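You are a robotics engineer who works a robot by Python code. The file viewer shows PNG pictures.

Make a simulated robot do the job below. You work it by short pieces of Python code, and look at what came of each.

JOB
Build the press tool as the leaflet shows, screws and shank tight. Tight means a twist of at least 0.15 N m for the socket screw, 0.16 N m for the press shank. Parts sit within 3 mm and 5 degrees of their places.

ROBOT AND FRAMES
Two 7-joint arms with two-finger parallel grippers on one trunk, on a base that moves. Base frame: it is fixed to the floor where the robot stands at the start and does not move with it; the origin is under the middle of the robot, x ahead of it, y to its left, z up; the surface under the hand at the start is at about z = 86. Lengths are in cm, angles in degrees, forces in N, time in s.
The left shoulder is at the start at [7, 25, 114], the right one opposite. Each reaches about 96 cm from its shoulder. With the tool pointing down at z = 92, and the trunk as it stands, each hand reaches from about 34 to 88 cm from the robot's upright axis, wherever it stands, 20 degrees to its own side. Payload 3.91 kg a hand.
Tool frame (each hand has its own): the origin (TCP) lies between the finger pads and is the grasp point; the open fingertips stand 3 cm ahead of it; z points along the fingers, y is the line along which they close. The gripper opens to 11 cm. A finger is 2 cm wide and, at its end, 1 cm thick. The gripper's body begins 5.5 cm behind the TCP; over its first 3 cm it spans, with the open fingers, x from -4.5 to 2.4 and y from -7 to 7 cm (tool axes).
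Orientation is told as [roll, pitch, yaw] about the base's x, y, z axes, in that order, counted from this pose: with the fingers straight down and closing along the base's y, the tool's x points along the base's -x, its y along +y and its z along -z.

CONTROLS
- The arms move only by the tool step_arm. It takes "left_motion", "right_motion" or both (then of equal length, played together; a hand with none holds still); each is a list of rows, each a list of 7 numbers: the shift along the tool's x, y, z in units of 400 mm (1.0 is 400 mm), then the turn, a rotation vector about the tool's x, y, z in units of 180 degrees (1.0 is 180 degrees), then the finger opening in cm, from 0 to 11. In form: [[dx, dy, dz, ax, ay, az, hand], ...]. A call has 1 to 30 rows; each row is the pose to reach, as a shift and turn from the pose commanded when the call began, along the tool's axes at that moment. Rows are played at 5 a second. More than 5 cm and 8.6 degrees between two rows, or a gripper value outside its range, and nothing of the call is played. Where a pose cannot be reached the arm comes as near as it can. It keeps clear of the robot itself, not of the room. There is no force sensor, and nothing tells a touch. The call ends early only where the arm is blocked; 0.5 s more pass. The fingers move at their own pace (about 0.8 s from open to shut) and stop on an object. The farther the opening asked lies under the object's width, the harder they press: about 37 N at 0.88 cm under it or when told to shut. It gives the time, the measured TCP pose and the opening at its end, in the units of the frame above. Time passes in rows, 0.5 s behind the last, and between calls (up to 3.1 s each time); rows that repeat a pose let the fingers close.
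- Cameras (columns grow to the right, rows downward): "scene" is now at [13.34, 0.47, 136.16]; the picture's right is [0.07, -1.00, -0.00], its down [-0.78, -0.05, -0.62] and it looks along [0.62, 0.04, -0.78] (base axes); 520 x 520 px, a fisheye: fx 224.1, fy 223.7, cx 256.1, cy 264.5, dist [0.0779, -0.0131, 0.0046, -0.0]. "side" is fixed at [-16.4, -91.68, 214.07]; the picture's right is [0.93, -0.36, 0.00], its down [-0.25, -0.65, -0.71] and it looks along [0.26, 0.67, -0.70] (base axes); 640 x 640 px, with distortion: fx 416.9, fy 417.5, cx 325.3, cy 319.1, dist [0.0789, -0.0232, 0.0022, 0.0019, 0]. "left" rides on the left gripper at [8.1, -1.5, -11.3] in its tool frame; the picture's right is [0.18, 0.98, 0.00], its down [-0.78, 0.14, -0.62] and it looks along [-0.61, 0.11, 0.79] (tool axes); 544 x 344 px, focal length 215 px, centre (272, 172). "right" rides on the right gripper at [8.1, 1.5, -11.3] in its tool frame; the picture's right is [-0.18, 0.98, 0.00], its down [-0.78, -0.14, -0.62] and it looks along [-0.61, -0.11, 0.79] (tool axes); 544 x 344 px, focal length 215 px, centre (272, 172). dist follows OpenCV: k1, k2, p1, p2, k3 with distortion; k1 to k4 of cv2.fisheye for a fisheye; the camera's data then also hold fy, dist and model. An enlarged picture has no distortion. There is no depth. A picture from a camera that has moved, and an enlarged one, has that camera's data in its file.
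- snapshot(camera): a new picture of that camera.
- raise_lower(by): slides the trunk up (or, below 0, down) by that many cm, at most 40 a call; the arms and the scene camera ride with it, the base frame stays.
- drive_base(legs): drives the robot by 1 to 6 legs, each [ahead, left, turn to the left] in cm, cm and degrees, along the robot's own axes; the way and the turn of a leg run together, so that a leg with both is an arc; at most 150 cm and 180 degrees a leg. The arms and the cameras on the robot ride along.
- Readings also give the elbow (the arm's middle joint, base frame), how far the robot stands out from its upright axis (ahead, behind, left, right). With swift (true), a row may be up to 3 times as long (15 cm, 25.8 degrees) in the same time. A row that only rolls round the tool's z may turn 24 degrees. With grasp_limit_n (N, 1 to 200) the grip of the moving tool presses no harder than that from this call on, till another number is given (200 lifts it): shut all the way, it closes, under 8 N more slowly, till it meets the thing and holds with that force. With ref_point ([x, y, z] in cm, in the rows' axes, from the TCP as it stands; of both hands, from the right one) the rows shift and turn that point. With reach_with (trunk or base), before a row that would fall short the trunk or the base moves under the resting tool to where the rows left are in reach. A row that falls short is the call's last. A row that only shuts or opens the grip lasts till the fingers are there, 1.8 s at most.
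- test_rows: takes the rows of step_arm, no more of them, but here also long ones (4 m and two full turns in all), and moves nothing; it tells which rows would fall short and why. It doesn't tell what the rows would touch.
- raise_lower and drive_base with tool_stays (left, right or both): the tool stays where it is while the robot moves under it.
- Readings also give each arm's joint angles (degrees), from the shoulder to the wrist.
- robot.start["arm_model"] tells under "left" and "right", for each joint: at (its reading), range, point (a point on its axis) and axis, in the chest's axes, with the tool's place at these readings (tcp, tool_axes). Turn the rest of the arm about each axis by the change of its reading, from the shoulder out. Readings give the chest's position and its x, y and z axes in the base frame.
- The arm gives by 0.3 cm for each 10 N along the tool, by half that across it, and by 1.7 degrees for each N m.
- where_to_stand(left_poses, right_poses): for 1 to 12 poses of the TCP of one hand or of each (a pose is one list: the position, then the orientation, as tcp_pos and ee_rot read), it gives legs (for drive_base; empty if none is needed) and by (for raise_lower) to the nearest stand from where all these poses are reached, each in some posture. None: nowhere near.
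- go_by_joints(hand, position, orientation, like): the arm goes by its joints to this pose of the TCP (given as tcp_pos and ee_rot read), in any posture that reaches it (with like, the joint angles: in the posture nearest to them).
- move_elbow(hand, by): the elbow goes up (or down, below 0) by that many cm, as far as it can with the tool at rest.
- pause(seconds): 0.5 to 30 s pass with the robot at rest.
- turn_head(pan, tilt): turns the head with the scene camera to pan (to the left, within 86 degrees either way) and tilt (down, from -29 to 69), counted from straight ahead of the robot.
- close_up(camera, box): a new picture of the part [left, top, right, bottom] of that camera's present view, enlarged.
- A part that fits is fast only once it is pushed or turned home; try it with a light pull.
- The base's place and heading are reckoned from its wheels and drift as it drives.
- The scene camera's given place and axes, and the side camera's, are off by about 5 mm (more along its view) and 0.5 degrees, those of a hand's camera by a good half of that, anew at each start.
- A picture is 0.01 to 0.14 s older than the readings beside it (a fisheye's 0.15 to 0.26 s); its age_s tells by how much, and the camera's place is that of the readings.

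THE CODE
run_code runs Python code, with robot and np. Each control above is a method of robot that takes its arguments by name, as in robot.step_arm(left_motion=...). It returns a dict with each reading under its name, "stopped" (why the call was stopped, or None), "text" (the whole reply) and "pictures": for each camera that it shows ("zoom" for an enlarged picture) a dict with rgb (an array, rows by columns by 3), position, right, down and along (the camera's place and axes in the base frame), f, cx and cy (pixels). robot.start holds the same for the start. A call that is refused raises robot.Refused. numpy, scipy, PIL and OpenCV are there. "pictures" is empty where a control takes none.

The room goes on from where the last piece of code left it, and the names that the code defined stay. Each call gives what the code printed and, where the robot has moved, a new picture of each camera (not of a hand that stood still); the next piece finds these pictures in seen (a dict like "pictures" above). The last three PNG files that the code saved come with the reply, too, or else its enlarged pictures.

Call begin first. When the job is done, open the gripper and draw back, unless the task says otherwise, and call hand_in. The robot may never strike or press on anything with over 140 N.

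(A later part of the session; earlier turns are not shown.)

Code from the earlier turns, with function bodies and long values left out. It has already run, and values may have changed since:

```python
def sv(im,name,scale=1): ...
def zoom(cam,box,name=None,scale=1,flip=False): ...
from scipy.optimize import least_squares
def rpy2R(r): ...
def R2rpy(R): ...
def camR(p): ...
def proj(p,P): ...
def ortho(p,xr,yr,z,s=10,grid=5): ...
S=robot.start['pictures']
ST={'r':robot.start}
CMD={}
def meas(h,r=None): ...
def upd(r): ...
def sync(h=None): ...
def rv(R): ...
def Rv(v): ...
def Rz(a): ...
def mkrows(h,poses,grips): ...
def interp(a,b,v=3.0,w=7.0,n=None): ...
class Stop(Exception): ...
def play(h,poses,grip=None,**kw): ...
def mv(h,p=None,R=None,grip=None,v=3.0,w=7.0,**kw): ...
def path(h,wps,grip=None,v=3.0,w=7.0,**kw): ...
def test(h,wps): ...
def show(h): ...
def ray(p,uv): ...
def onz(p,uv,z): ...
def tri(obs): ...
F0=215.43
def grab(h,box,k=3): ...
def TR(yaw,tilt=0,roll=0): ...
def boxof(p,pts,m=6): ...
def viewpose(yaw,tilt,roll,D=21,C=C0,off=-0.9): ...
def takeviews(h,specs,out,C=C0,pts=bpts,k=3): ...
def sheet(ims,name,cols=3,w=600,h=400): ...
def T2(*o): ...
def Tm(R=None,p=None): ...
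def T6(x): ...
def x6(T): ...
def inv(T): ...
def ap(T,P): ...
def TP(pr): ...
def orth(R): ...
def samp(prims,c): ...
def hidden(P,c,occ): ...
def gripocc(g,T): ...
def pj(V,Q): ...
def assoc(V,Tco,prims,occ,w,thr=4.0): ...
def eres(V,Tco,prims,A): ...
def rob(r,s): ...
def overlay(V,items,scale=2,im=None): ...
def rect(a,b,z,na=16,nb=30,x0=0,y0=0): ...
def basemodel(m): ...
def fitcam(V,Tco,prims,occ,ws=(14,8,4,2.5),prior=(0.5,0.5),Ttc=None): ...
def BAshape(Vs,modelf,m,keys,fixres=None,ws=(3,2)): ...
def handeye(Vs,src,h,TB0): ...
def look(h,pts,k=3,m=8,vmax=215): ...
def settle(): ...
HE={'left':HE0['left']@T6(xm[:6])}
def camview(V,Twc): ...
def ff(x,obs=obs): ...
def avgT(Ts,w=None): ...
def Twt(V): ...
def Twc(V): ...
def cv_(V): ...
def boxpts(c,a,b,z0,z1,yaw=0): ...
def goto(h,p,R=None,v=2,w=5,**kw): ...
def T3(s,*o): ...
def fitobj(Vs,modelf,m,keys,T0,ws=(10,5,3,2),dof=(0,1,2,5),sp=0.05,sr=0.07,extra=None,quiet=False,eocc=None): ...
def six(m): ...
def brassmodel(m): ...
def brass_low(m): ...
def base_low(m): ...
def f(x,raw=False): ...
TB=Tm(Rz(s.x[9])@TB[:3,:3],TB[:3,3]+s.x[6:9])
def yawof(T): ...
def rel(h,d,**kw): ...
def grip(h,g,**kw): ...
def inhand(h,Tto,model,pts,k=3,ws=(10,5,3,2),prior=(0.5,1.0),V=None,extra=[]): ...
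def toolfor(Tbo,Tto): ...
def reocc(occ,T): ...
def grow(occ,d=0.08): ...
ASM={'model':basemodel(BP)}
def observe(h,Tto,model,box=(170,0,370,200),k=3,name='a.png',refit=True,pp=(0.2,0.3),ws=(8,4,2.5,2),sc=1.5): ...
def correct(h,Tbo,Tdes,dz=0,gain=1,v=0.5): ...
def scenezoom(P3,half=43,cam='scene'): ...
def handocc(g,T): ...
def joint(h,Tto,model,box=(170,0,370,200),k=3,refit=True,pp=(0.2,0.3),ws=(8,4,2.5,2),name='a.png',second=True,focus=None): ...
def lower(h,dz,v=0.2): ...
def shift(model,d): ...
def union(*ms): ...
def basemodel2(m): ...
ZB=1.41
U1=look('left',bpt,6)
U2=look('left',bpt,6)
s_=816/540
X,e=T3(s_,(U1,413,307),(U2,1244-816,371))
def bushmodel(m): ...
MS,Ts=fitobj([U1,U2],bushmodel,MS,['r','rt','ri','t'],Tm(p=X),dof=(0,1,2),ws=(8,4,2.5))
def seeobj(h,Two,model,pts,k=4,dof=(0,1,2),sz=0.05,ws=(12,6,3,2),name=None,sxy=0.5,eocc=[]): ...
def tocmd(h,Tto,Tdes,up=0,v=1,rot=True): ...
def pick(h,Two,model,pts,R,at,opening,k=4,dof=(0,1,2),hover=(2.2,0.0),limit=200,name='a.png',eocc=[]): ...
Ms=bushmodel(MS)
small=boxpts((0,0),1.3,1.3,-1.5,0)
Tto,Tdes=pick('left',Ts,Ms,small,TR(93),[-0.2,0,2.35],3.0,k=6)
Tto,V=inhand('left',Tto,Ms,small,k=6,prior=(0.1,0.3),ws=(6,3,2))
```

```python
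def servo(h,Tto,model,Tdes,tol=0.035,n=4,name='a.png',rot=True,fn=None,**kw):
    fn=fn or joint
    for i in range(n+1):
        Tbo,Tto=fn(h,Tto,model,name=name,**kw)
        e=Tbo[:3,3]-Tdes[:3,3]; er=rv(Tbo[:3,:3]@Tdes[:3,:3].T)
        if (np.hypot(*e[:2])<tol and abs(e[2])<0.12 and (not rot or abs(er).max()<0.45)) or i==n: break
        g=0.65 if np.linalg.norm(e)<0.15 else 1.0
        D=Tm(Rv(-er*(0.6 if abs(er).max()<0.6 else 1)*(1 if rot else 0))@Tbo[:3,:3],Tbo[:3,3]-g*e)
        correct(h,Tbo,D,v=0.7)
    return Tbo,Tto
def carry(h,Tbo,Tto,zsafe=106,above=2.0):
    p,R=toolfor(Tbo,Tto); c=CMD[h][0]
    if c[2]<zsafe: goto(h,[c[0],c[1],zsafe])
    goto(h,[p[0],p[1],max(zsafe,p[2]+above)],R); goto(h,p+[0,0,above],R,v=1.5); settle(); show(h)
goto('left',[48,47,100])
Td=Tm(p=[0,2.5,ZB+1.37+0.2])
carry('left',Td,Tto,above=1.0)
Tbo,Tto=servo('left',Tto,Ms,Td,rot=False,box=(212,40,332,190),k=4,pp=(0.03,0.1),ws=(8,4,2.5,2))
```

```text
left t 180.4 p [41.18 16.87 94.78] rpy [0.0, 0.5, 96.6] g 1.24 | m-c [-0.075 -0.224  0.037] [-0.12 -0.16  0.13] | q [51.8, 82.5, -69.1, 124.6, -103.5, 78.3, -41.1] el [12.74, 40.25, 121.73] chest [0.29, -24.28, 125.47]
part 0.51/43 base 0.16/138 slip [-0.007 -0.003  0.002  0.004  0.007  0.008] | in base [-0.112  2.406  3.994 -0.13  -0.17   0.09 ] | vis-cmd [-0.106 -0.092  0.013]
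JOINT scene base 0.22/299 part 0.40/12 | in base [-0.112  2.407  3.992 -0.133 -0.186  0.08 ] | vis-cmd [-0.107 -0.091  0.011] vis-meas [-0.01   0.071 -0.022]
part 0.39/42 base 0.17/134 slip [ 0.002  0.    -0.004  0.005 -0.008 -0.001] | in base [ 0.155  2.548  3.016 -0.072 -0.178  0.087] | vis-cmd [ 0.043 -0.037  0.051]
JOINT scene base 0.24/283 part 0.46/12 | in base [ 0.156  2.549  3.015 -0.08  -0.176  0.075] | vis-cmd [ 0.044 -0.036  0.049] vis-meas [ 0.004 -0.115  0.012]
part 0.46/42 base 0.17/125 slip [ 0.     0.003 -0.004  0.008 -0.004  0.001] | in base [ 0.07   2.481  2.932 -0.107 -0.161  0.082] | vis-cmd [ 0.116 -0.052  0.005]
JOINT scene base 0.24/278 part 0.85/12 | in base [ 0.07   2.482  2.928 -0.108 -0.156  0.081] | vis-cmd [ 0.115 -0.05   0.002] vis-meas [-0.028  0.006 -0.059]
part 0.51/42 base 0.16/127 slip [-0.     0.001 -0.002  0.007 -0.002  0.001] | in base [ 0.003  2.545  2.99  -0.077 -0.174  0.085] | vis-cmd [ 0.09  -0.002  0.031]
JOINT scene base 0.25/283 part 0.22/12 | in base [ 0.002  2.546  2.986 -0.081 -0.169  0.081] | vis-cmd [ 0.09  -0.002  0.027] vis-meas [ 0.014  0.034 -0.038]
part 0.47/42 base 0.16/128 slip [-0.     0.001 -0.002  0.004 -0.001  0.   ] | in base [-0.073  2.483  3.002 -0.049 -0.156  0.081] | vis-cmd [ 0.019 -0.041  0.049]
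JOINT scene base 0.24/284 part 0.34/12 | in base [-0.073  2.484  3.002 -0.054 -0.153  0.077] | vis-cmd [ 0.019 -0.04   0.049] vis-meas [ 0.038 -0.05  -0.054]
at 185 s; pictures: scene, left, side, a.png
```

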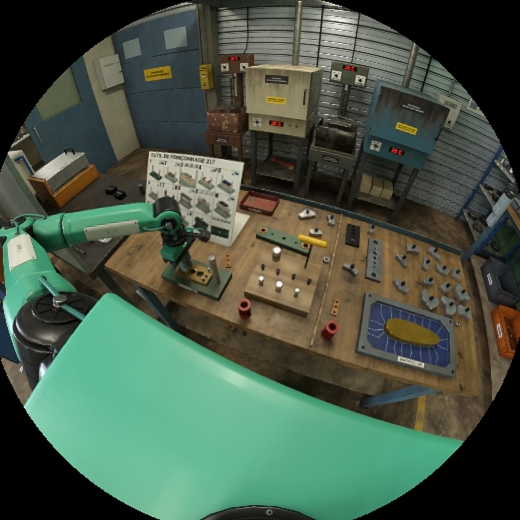

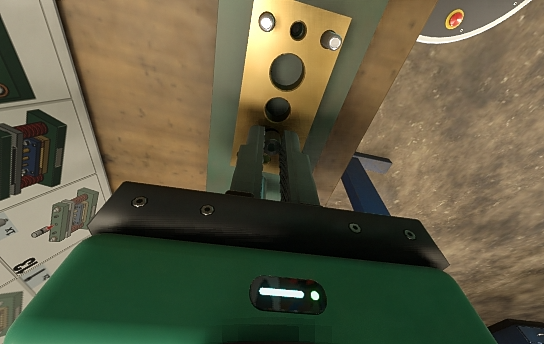

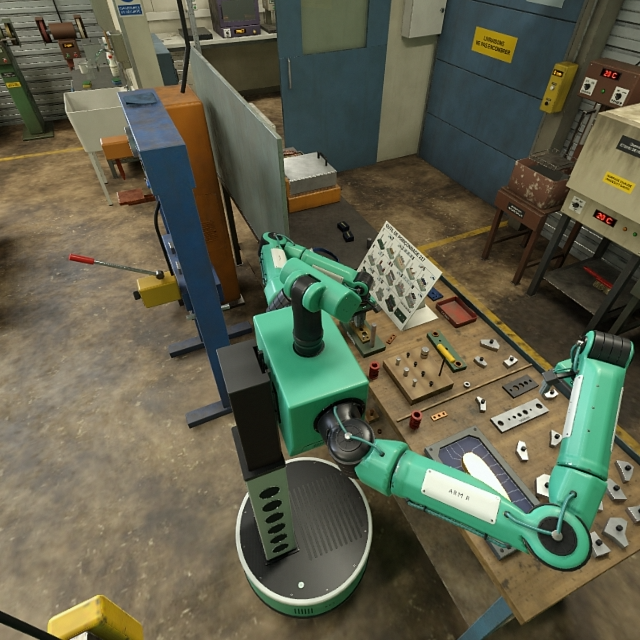

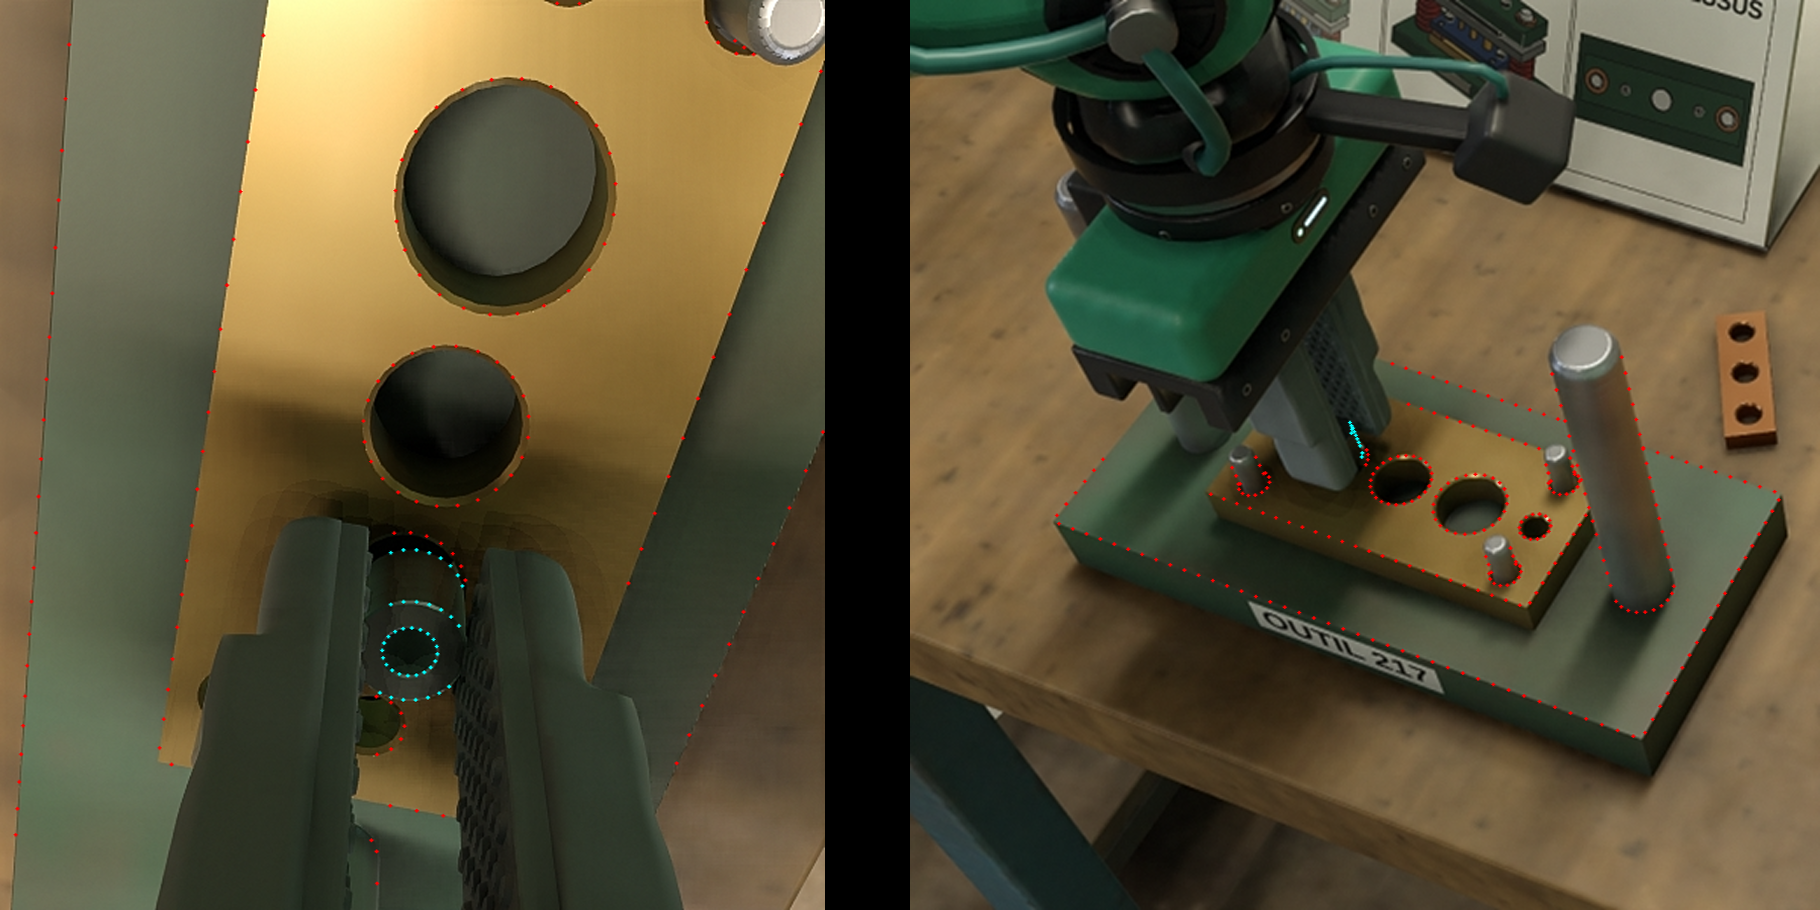

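```python
def aim(h,Tto,pbo,off,v=0.15):
    """command the held part's origin to pbo (base frame), given the mean offset true-minus-commanded"""
    p=ap(TB,pbo)-CMD[h][1]@Tto[:3,3]-np.array(off)
    mv(h,p,v=v); settle()
def offs(h,Tbo,Tto): return ap(TB,Tbo[:3,3])-(CMD[h][0]+CMD[h][1]@Tto[:3,3])
o=offs('left',Tbo,Tto); print(o)
o=o+np.array([0.045,0.005,-0.015])
kwb=dict(box=(212,40,332,190),k=4,pp=(0.1,0.5))
aim('left',Tto,[0,2.5,2.3],o)
Tbo,Tto=observe('left',Tto,Ms,**kwb); print(offs('left',Tbo,Tto)); show('left')
```

```text
[ 0.025 -0.043  0.049]
part 0.47/34 base 0.21/126 slip [ 0.007 -0.006 -0.004  0.016 -0.03   0.005] | in base [-0.015  2.45   2.365 -0.057 -0.199  0.071] | vis-cmd [ 0.044 -0.079  0.103]
[ 0.051 -0.083  0.102]
left t 186.7 p [41.32 17.   93.2 ] rpy [0.0, 0.5, 96.6] g 1.24 | m-c [ 0.13 -0.13  0.16] [-0.12 -0.16  0.13] | q [50.3, 81.7, -69.9, 123.6, -105.2, 76.7, -41.0] el [13.08, 40.31, 120.95] chest [0.29, -24.27, 125.47]
at 187 s; pictures: scene, left, side, a.png
```

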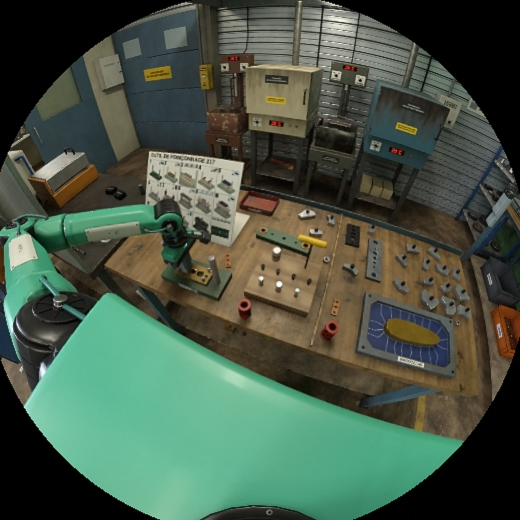

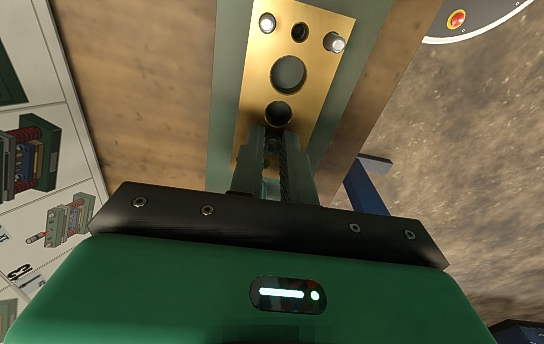

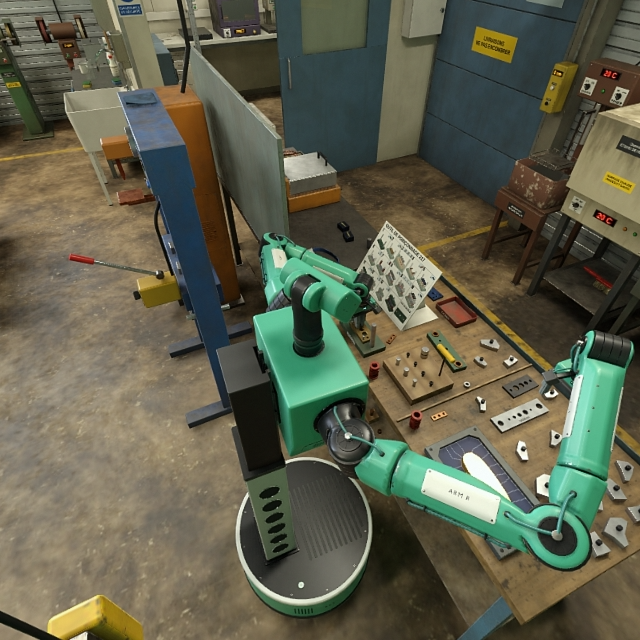

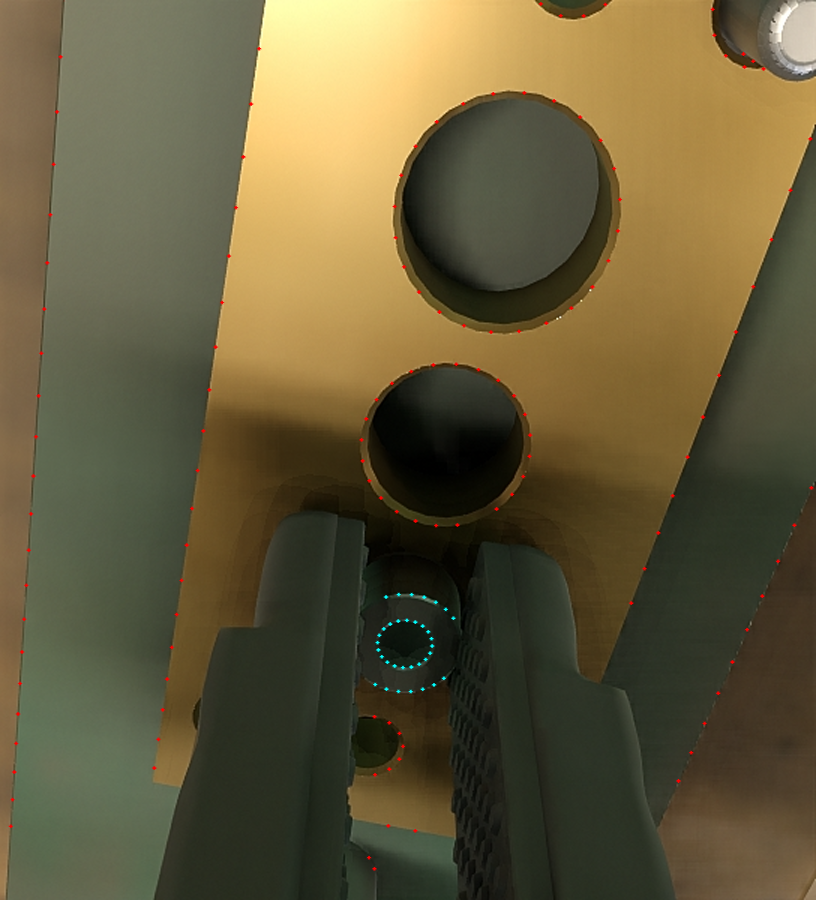

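```python
lower('left',0.22)
print(grip('left',2.2))
rel('left',[0,0,2],v=0.7); settle()
def checkpart(h,model,Tbo,pts=None,box=(200,20,350,190),k=4,name='a.png',dof=(0,1,2),ws=(10,5,3,2)):
    """pose of a placed part in the base frame"""
    V=grab(h,box,k); H=HE[h]; bm=ASM['model']; Tcb=inv(Twc(V))@TB
    ob=bm[1]+grow(reocc(model[1],inv(Tbo)),0.15)
    Tcb,e2,n2,x2=fitcam(V,Tcb,bm[0],ob,ws=(8,4,2.5,2),prior=(0.3,0.05),Ttc=H)
    idx=list(dof); y=np.zeros(len(idx)); sg=np.array([.2,.2,1,2,2,2])[idx]
    def un(y):
        d=np.zeros(6); d[idx]=y; return Tbo@T6(d)
    for w in ws:
        T=un(y); oc=model[1]+reocc(grow(bm[1],-0.03),T)+gripocc(V['g'],H@Tcb@T); A=assoc(V,Tcb@T,model[0],oc,w)
        y=least_squares(lambda y:np.r_[rob(eres(V,Tcb@un(y),model[0],A),max(w/5,0.5))*A['wt'],y/sg],y).x
    T=un(y); print('base %.2f/%d part %.2f/%d'%(e2,n2,np.median(abs(eres(V,Tcb@T,model[0],A))),len(A['k'])),'in base',x6(T)); V['Tcb']=Tcb; ST['V']=V
    if name: sv(overlay(V,[(Tcb,bm[0],ob+gripocc(V['g'],H@Tcb)),(Tcb@T,model[0],oc)],1.5),name)
    return T
checkpart('left',Ms,Tm(p=[0,2.5,ZB+0.03]))
```

```text
m-c [ 0.07 -0.12  0.05] g 1.24
2.17
base 0.18/182 part 0.27/48 in base [-0.001  2.444  1.483  0.     0.     0.   ]
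at 191 s; pictures: scene, left, side, a.png
```

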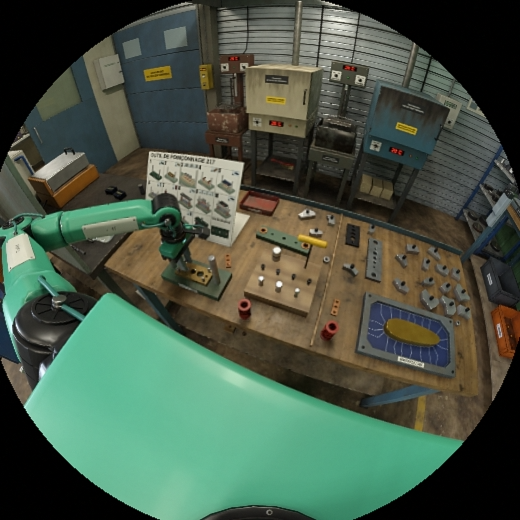

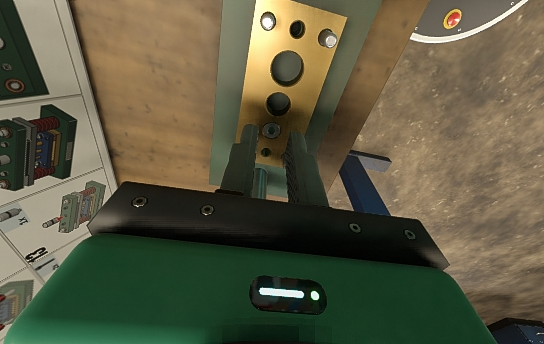

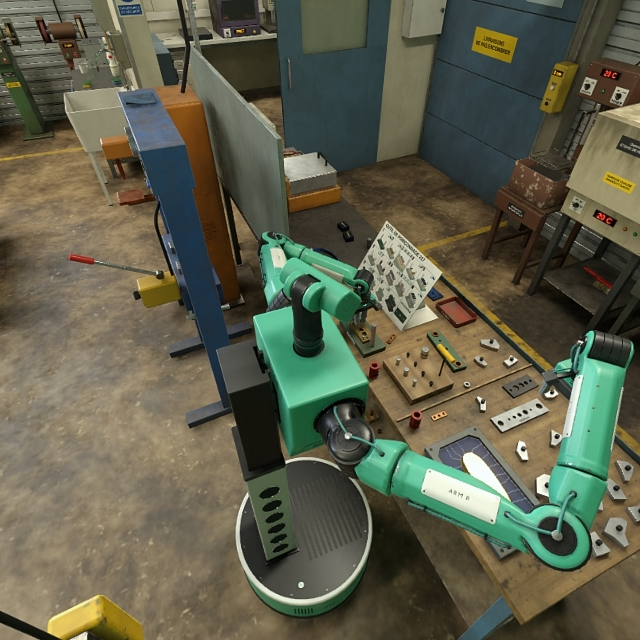

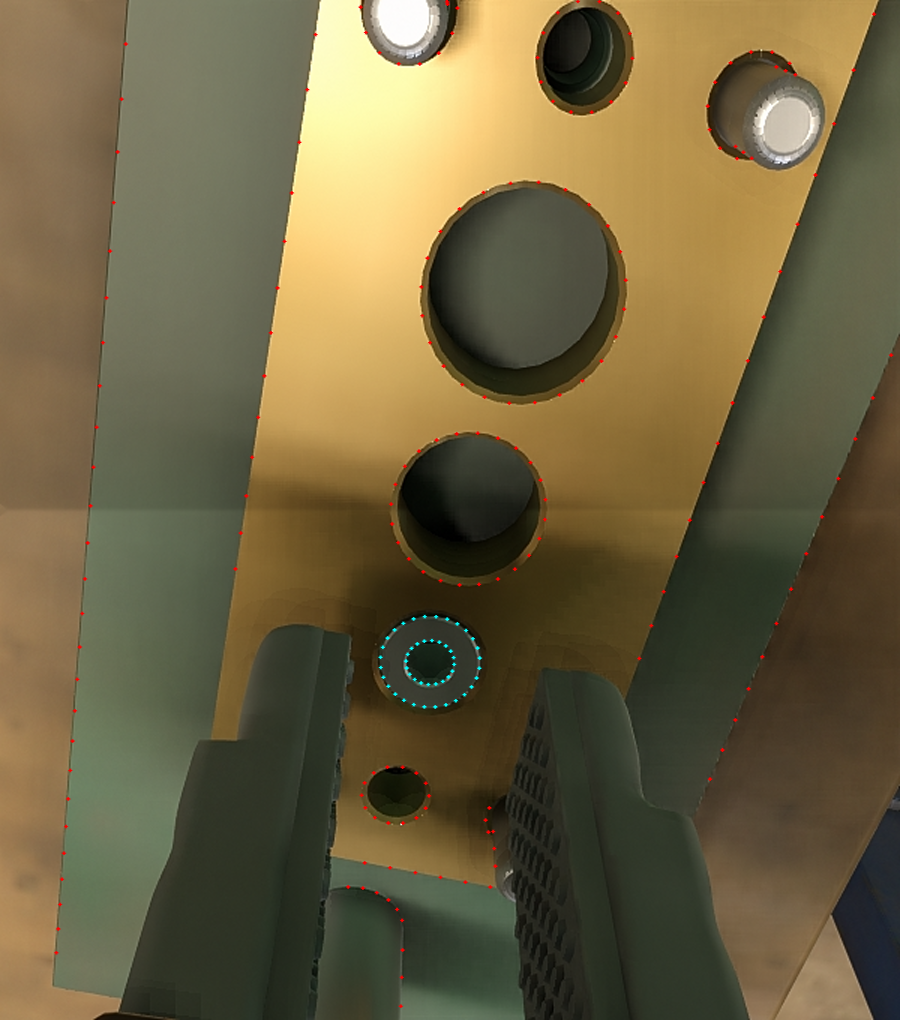

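```python
print('handle',tri([(S['scene'],(338,211)),(S['side'],(450.5,355)),(S['right'],(431,76))]))
goto('left',[41.3,17,114],v=2)
goto('left',[48,-12,116],TR(3),grip=11); settle(); show('left')
W1=grab('left',(60,0,480,130),3); sv(W1['rgb'],'a.png',1.4)
goto('left',[58,-16,117],TR(3)); settle(); show('left')
W2=grab('left',(60,0,480,150),3); sv(W2['rgb'],'b.png',1.4)
```

```text
handle (array([ 58.797, -17.143, 102.451]), array([0.173, 0.835, 0.772]))
left t 198.2 p [ 48.05 -11.98 116.17] rpy [0.1, -0.2, 3.3] g 10.97 | m-c [0.05 0.02 0.17] [ 0.11 -0.19  0.3 ] | q [95.0, 37.4, -79.5, 117.0, -80.6, 100.2, -96.0] el [39.74, 23.39, 128.36] chest [0.4, -24.45, 125.35]
left t 200.4 p [ 57.96 -16.02 117.11] rpy [0.1, -0.1, 2.9] g 10.97 | m-c [-0.04 -0.02  0.11] [ 0.11 -0.09 -0.1 ] | q [95.2, 27.3, -80.5, 96.4, -84.3, 101.3, -107.3] el [43.08, 17.43, 128.79] chest [0.44, -24.49, 125.35]
at 200 s; pictures: scene, left, side, a.png, b.png
```

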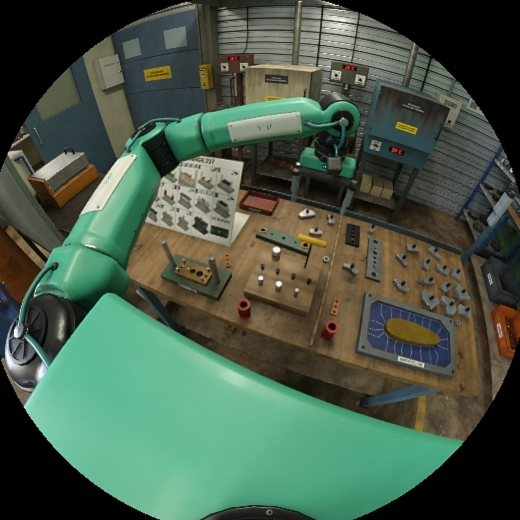

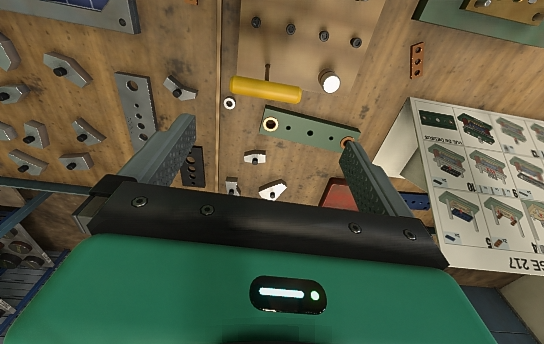

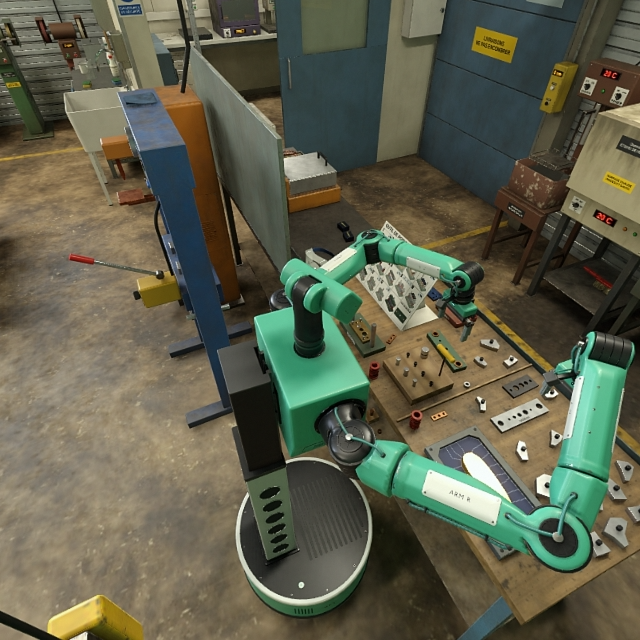

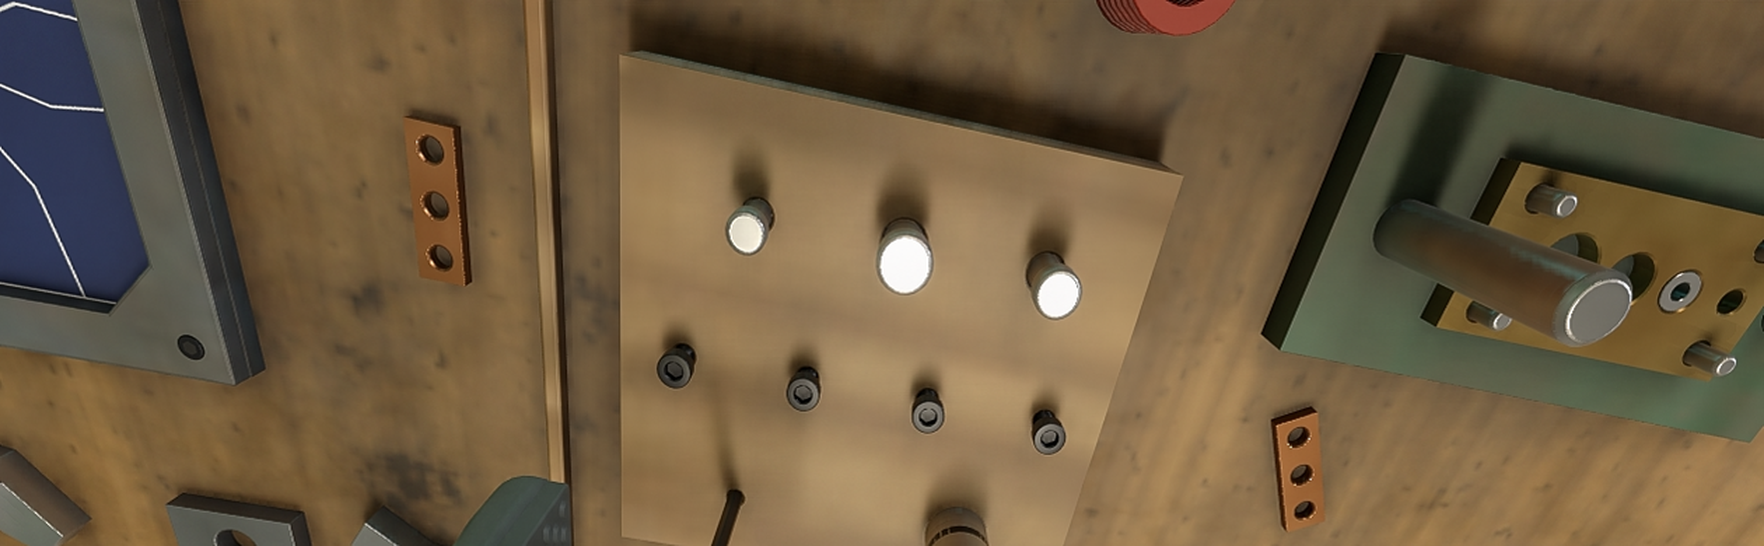

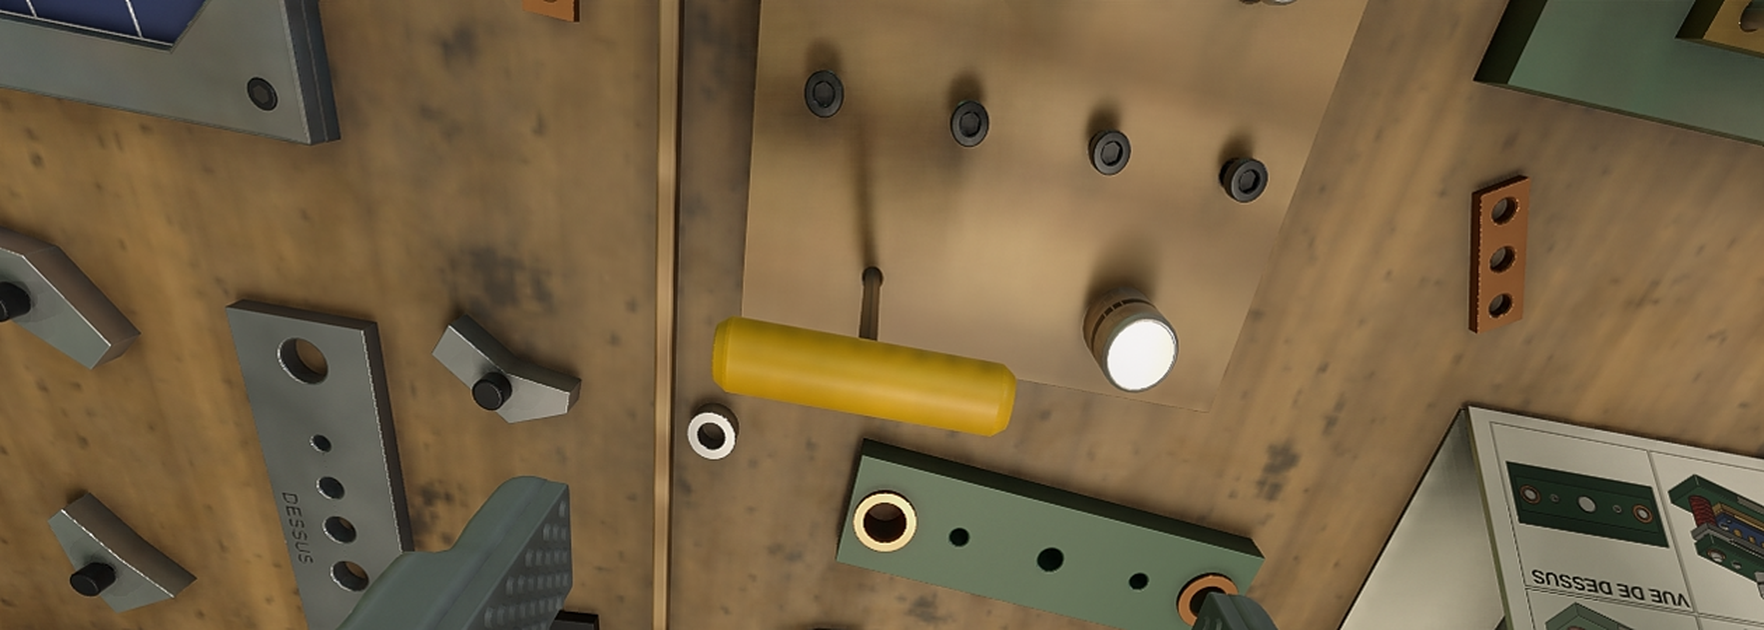

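```python
goto('left',[60,-22,115],TR(80)); settle(); show('left')
W3=grab('left',(130,0,400,200),3); sv(W3['rgb'],'a.png',1.8)
```

```text
left t 204.4 p [ 60.13 -22.13 115.25] rpy [-0.2, -0.2, 80.1] g 10.97 | m-c [ 0.13 -0.13  0.25] [ 0.16 -0.23  0.1 ] | q [95.1, 18.8, -84.1, 88.6, -85.7, 97.6, -29.8] el [45.29, 11.76, 129.2] chest [0.47, -24.43, 125.73]
at 204 s; pictures: scene, left, side, a.png
```

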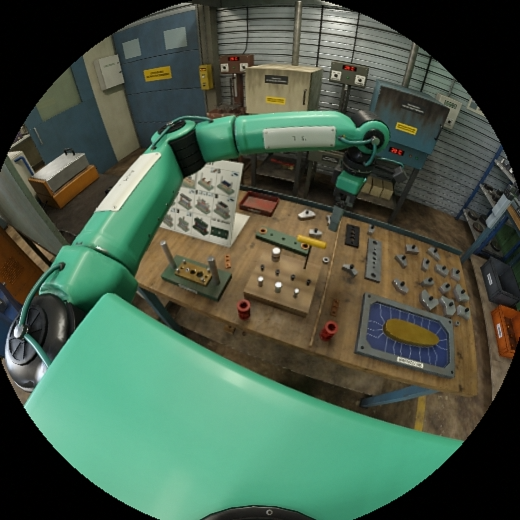

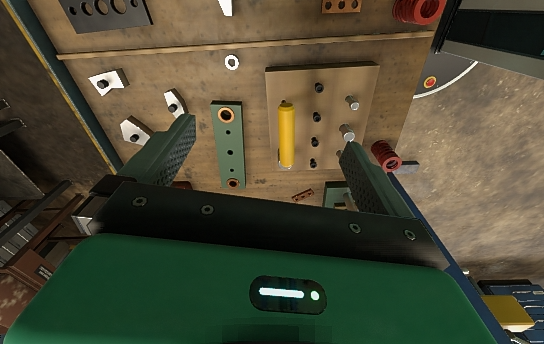

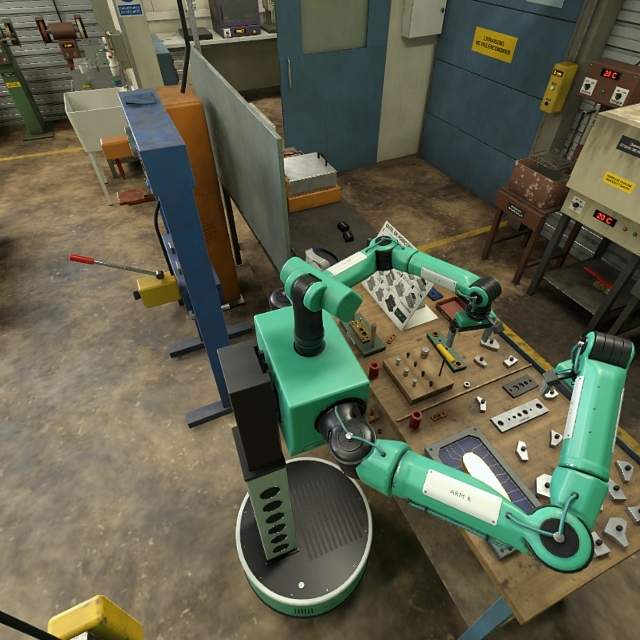

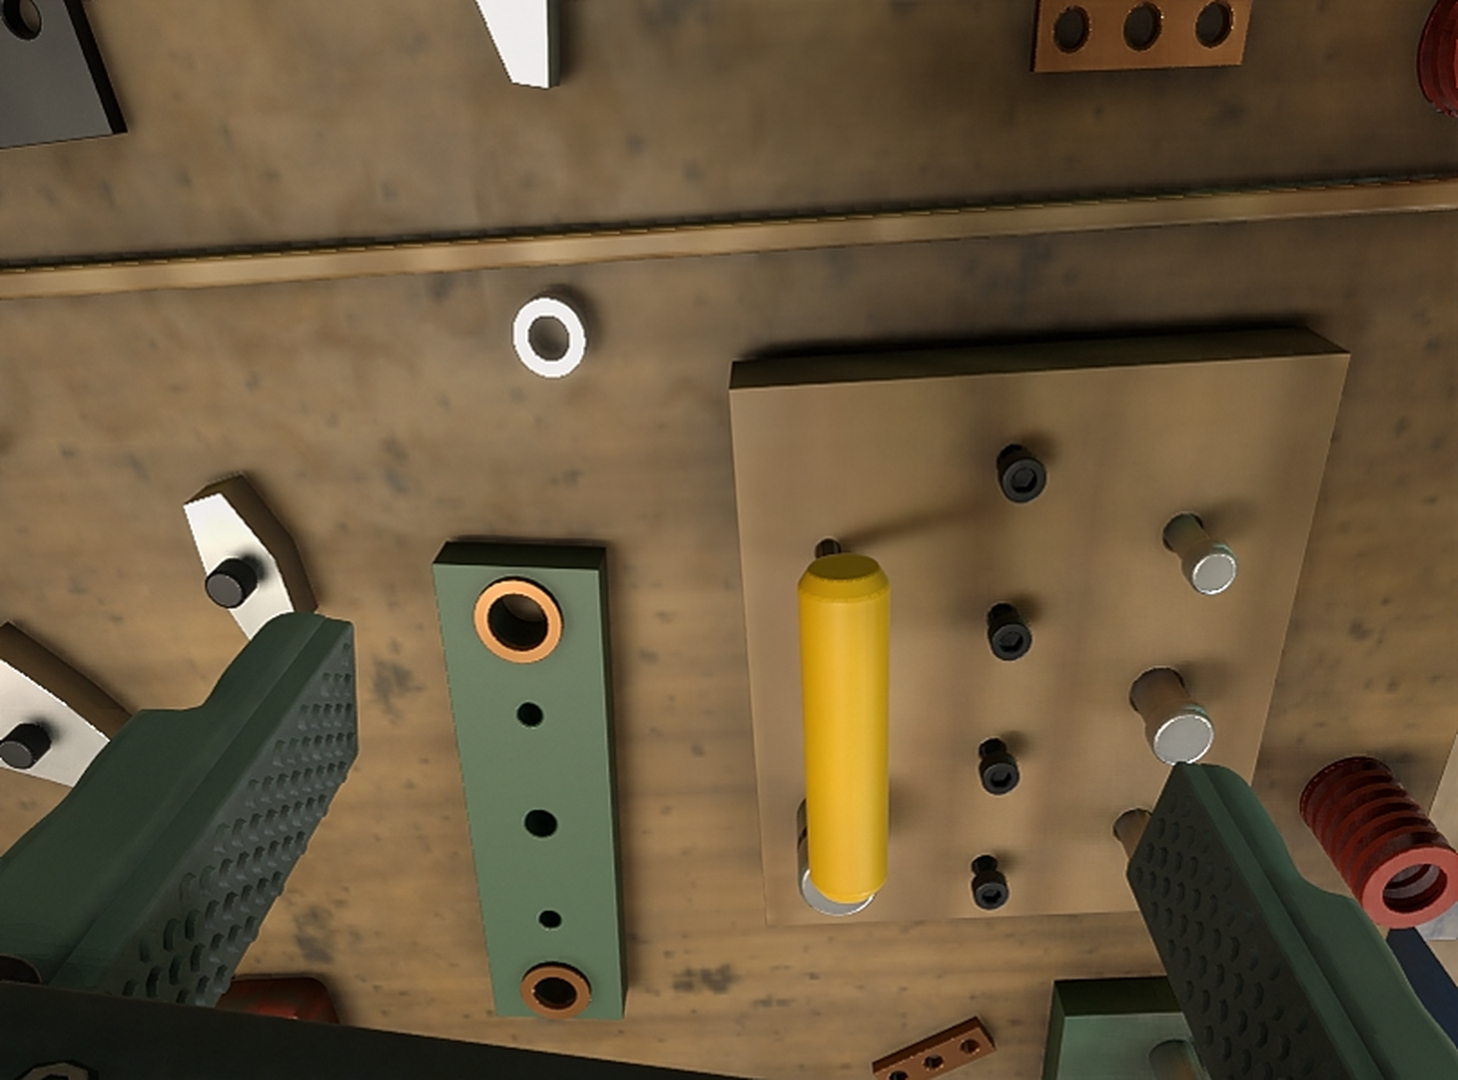

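```python
SCL={id(W1):1.4,id(W2):1.4,id(W3):1.8}
def T4(*o): return tri([(cv_(v),(u/SCL[id(v)],w/SCL[id(v)])) for v,u,w in o])
PT={}
for nm,o in dict(bush=[(W2,712,436),(W3,549,338)],s4=[(W1,675,370),(W2,823,93),(W3,1023,480)],s3=[(W1,803,394),(W2,970,123),(W3,1011,640)],s2=[(W1,927,416),(W2,1112,153),(W3,1000,776)],s1=[(W1,1049,437),(W2,1247,180),(W3,990,893)],
 pS=[(W1,746,232),(W3,1214,573)],pB=[(W1,905,263),(W3,1183,738)],keyhole=[(W1,736,496),(W2,872,276),(W3,828,548)],hend=[(W2,716,354),(W3,843,568)],
 blkFR=[(W1,620,55),(W3,1350,353)],blkBR=[(W1,622,535),(W3,730,389)],gR=[(W2,885,521),(W3,518,620)],gL=[(W2,1207,601),(W3,556,991)],gM=[(W2,1050,559),(W3,540,823)],g1=[(W2,959,537),(W3,530,714)],g2=[(W2,1138,581),(W3,550,919)],gc=[(W2,861,454),(W3,600,568)],gc2=[(W2,837,560),(W3,432,562)],
 cu2=[(W1,435,205),(W3,1142,26)],cu1=[(W1,1301,475),(W2,1502,259),(W3,934,1062)]).items(): PT[nm],e=T4(*o); print(nm,PT[nm],e)
print('shank',onz(cv_(W2),(1141/1.4,354/1.4),93.0),'pM',onz(cv_(W1),(1057/1.4,294/1.4),PT['pS'][2]),'hend2',onz(cv_(W2),(1014/1.4,400/1.4),PT['hend'][2]))
```

```text
bush [ 66.942 -22.405  87.249] [0.065 0.065]
s4 [ 52.724 -19.551  91.409] [0.029 0.099 0.075]
s3 [ 52.422 -14.568  91.447] [0.03  0.081 0.052]
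s2 [52.128 -9.58  91.435] [0.027 0.059 0.051]
s1 [51.822 -4.576 91.362] [0.004 0.085 0.087]
pS [ 47.083 -17.351  92.88 ] [0.031 0.031]
pB [ 46.746 -11.869  92.824] [0.03 0.03]
keyhole [ 58.266 -16.72   89.339] [0.041 0.088 0.049]
hend [ 58.548 -20.889 102.107] [0.043 0.043]
blkFR [ 43.445 -22.582  89.501] [0.003 0.003]
blkBR [ 61.38  -21.482  89.454] [0.023 0.023]
gR [ 68.771 -13.794  88.323] [0.081 0.081]
gL [69.219  2.95  88.507] [0.064 0.064]
gM [69.    -5.393 88.108] [0.091 0.091]
g1 [ 68.839 -10.107  88.146] [0.067 0.067]
g2 [69.114 -0.73  88.185] [0.082 0.082]
gc [ 65.827 -15.598  88.235] [0.058 0.058]
gc2 [ 71.548 -15.614  87.856] [0.06 0.06]
cu2 [ 50.252 -30.03   86.673] [0.032 0.032]
cu1 [52.197  8.652 86.817] [0.009 0.075 0.067]
shank [57.765 -6.476 93.   ] pM [46.413 -6.446 92.88 ] hend2 [ 57.838 -12.454 102.107]
at 204 s; pictures: none, as the robot has not moved
```

```python
hp=camview(dict(f=F0,cx=272,cy=172),HE['left'])
def onplane(p,uv,n,d):
    o,w=ray(p,uv); n=np.array(n,float); return o+w*(d-o@n)/(w@n)
for uv in [(123,181),(434,221),(87,232),(449,268),(12,330),(505,335)]: print(uv,onplane(hp,uv,[1,0,0],2.35))
goto('left',[70,-25,108],TR(120),grip=3.2); settle(); show('left')
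U1=look('left',boxpts((66.94,-23),2.5,3,86,88),6)
goto('left',[70,-18,108],TR(170)); settle(); show('left')
U2=look('left',boxpts((66.94,-23),2.5,3,86,88),6)
print(U1['rgb'].shape,U2['rgb'].shape); sv(U1['rgb'],'a.png',1.5); sv(U2['rgb'],'b.png',1.5)
```

```text
(123, 181) [ 2.35  -5.469 -5.704]
(434, 221) [ 2.35   6.04  -5.661]
(87, 232) [ 2.35  -5.302 -7.726]
(449, 268) [ 2.35   5.261 -7.65 ]
(12, 330) [ 2.35  -5.218 -9.861]
(505, 335) [ 2.35   5.599 -9.377]
left t 207.0 p [ 70.09 -25.06 108.23] rpy [0.1, 0.0, 120.2] g 3.2 | m-c [ 0.09 -0.06  0.23] [-0.05  0.09  0.2 ] | q [90.4, 7.9, -87.9, 63.2, -90.6, 91.9, -4.7] el [46.86, 4.44, 126.07] chest [0.5, -24.47, 125.73]
left t 209.8 p [ 70.21 -17.96 108.12] rpy [0.0, -0.1, 169.9] g 3.2 | m-c [0.21 0.04 0.12] [ 0.02  0.1  -0.1 ] | q [90.2, 16.6, -87.7, 69.7, -90.8, 92.3, 42.9] el [45.63, 10.18, 125.89] chest [0.49, -24.43, 125.73]
(438, 540, 3) (342, 540, 3)
at 210 s; pictures: scene, left, side, a.png, b.png
```

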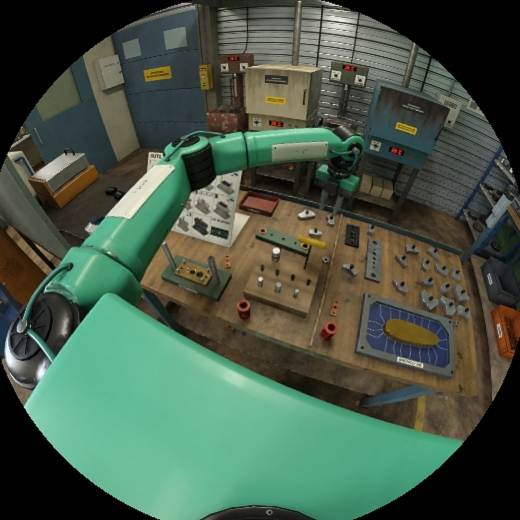

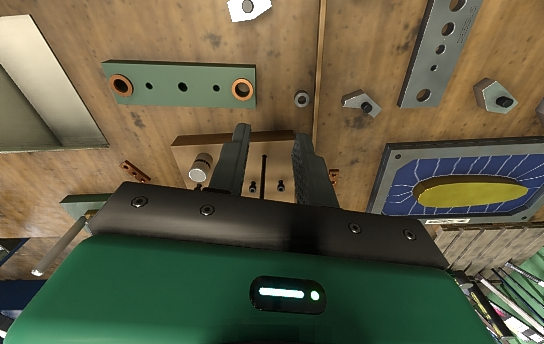

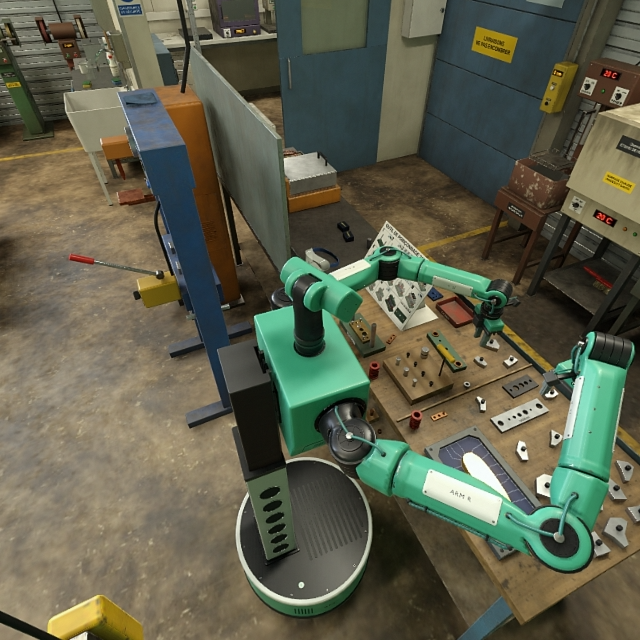

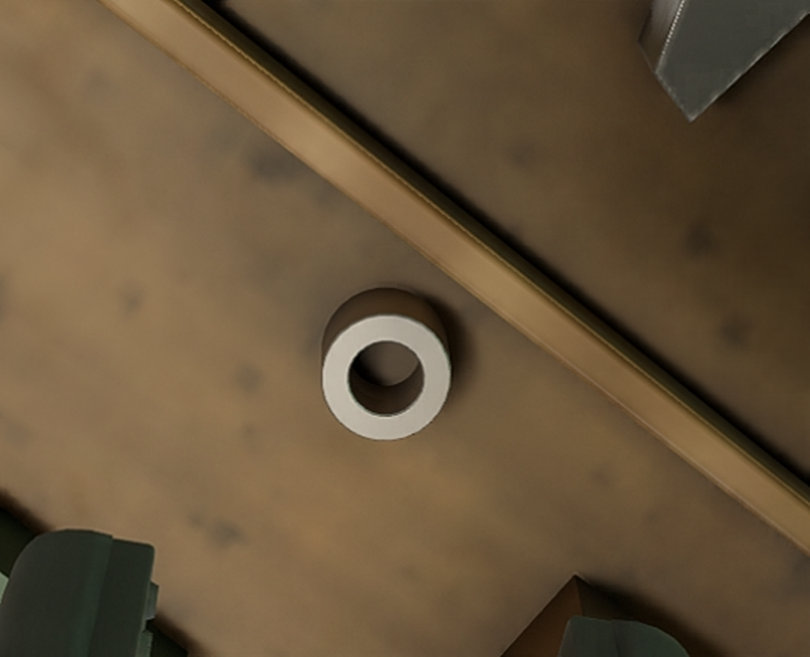

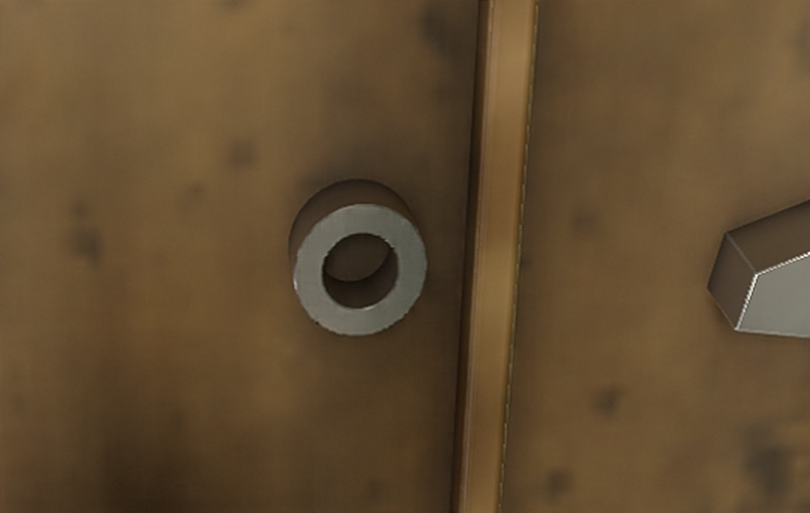

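```python
X,e=T3(1.5,(U1,386,378),(U2,360,270)); print(X,e)
ML,Tl=fitobj([U1,U2],bushmodel,dict(r=1.09,rt=1.08,ri=0.63,t=1.33),['r','rt','ri','t'],Tm(p=X),dof=(0,1,2),ws=(8,4,2.5))
for z in (86.4,86.8): print(z,onz(cv_(U1),(440/1.5,262/1.5),z),onz(cv_(U2),(475/1.5,200/1.5),z),onz(cv_(U2),(465/1.5,400/1.5),z))
Ml=bushmodel(ML); med=boxpts((0,0),1.5,1.5,-1.5,0)
goto('left',[68,-22.4,108],TR(103))
goto('left',[68,-22.4,93],TR(103),v=1.5); show('left')
Tto,Tdes=pick('left',Tl,Ml,med,TR(103),[0,0,2.33],3.3,k=6)
```

```text
[ 66.88  -22.344  87.345] [0.052 0.052]
med 0.20 n [72, 72] pose [ 66.87  -22.345  87.361   0.      0.      0.   ] {'r': 1.088, 'rt': 1.086, 'ri': 0.633, 't': 1.351}
86.4 [ 67.203 -24.152  86.4  ] [ 67.784 -24.29   86.4  ] [ 64.294 -24.549  86.4  ]
86.8 [ 67.3   -24.236  86.8  ] [ 67.91  -24.214  86.8  ] [ 64.462 -24.47   86.8  ]
left t 215.4 p [ 68.02 -22.48  93.09] rpy [0.3, 0.2, 102.9] g 3.2 | m-c [ 0.02 -0.08  0.09] [-0.26  0.25 -0.1 ] | q [79.4, 11.7, -93.0, 67.2, -97.6, 81.0, -20.8] el [45.89, 7.2, 118.45] chest [0.5, -24.44, 125.73]
see: med 0.75 n 72 shift [0.035 0.027 0.017]
 in tool [-0.13   0.04   4.639]
see: med 0.56 n 72 shift [-0.076 -0.082  0.03 ]
 in tool [ 0.096 -0.008  2.265] turn [ 0.212 -0.11  -0.05 ]
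left t 218.2 p [ 66.88 -22.37  89.73] rpy [0.3, 0.2, 102.9] g 3.2 | m-c [ 0.078 -0.142  0.148] [-0.26  0.25 -0.1 ] | q [76.8, 12.3, -94.3, 68.5, -99.6, 78.4, -19.6] el [45.12, 7.57, 116.39] chest [0.48, -24.44, 125.73]
at 218 s; pictures: scene, left, side, a.png
```

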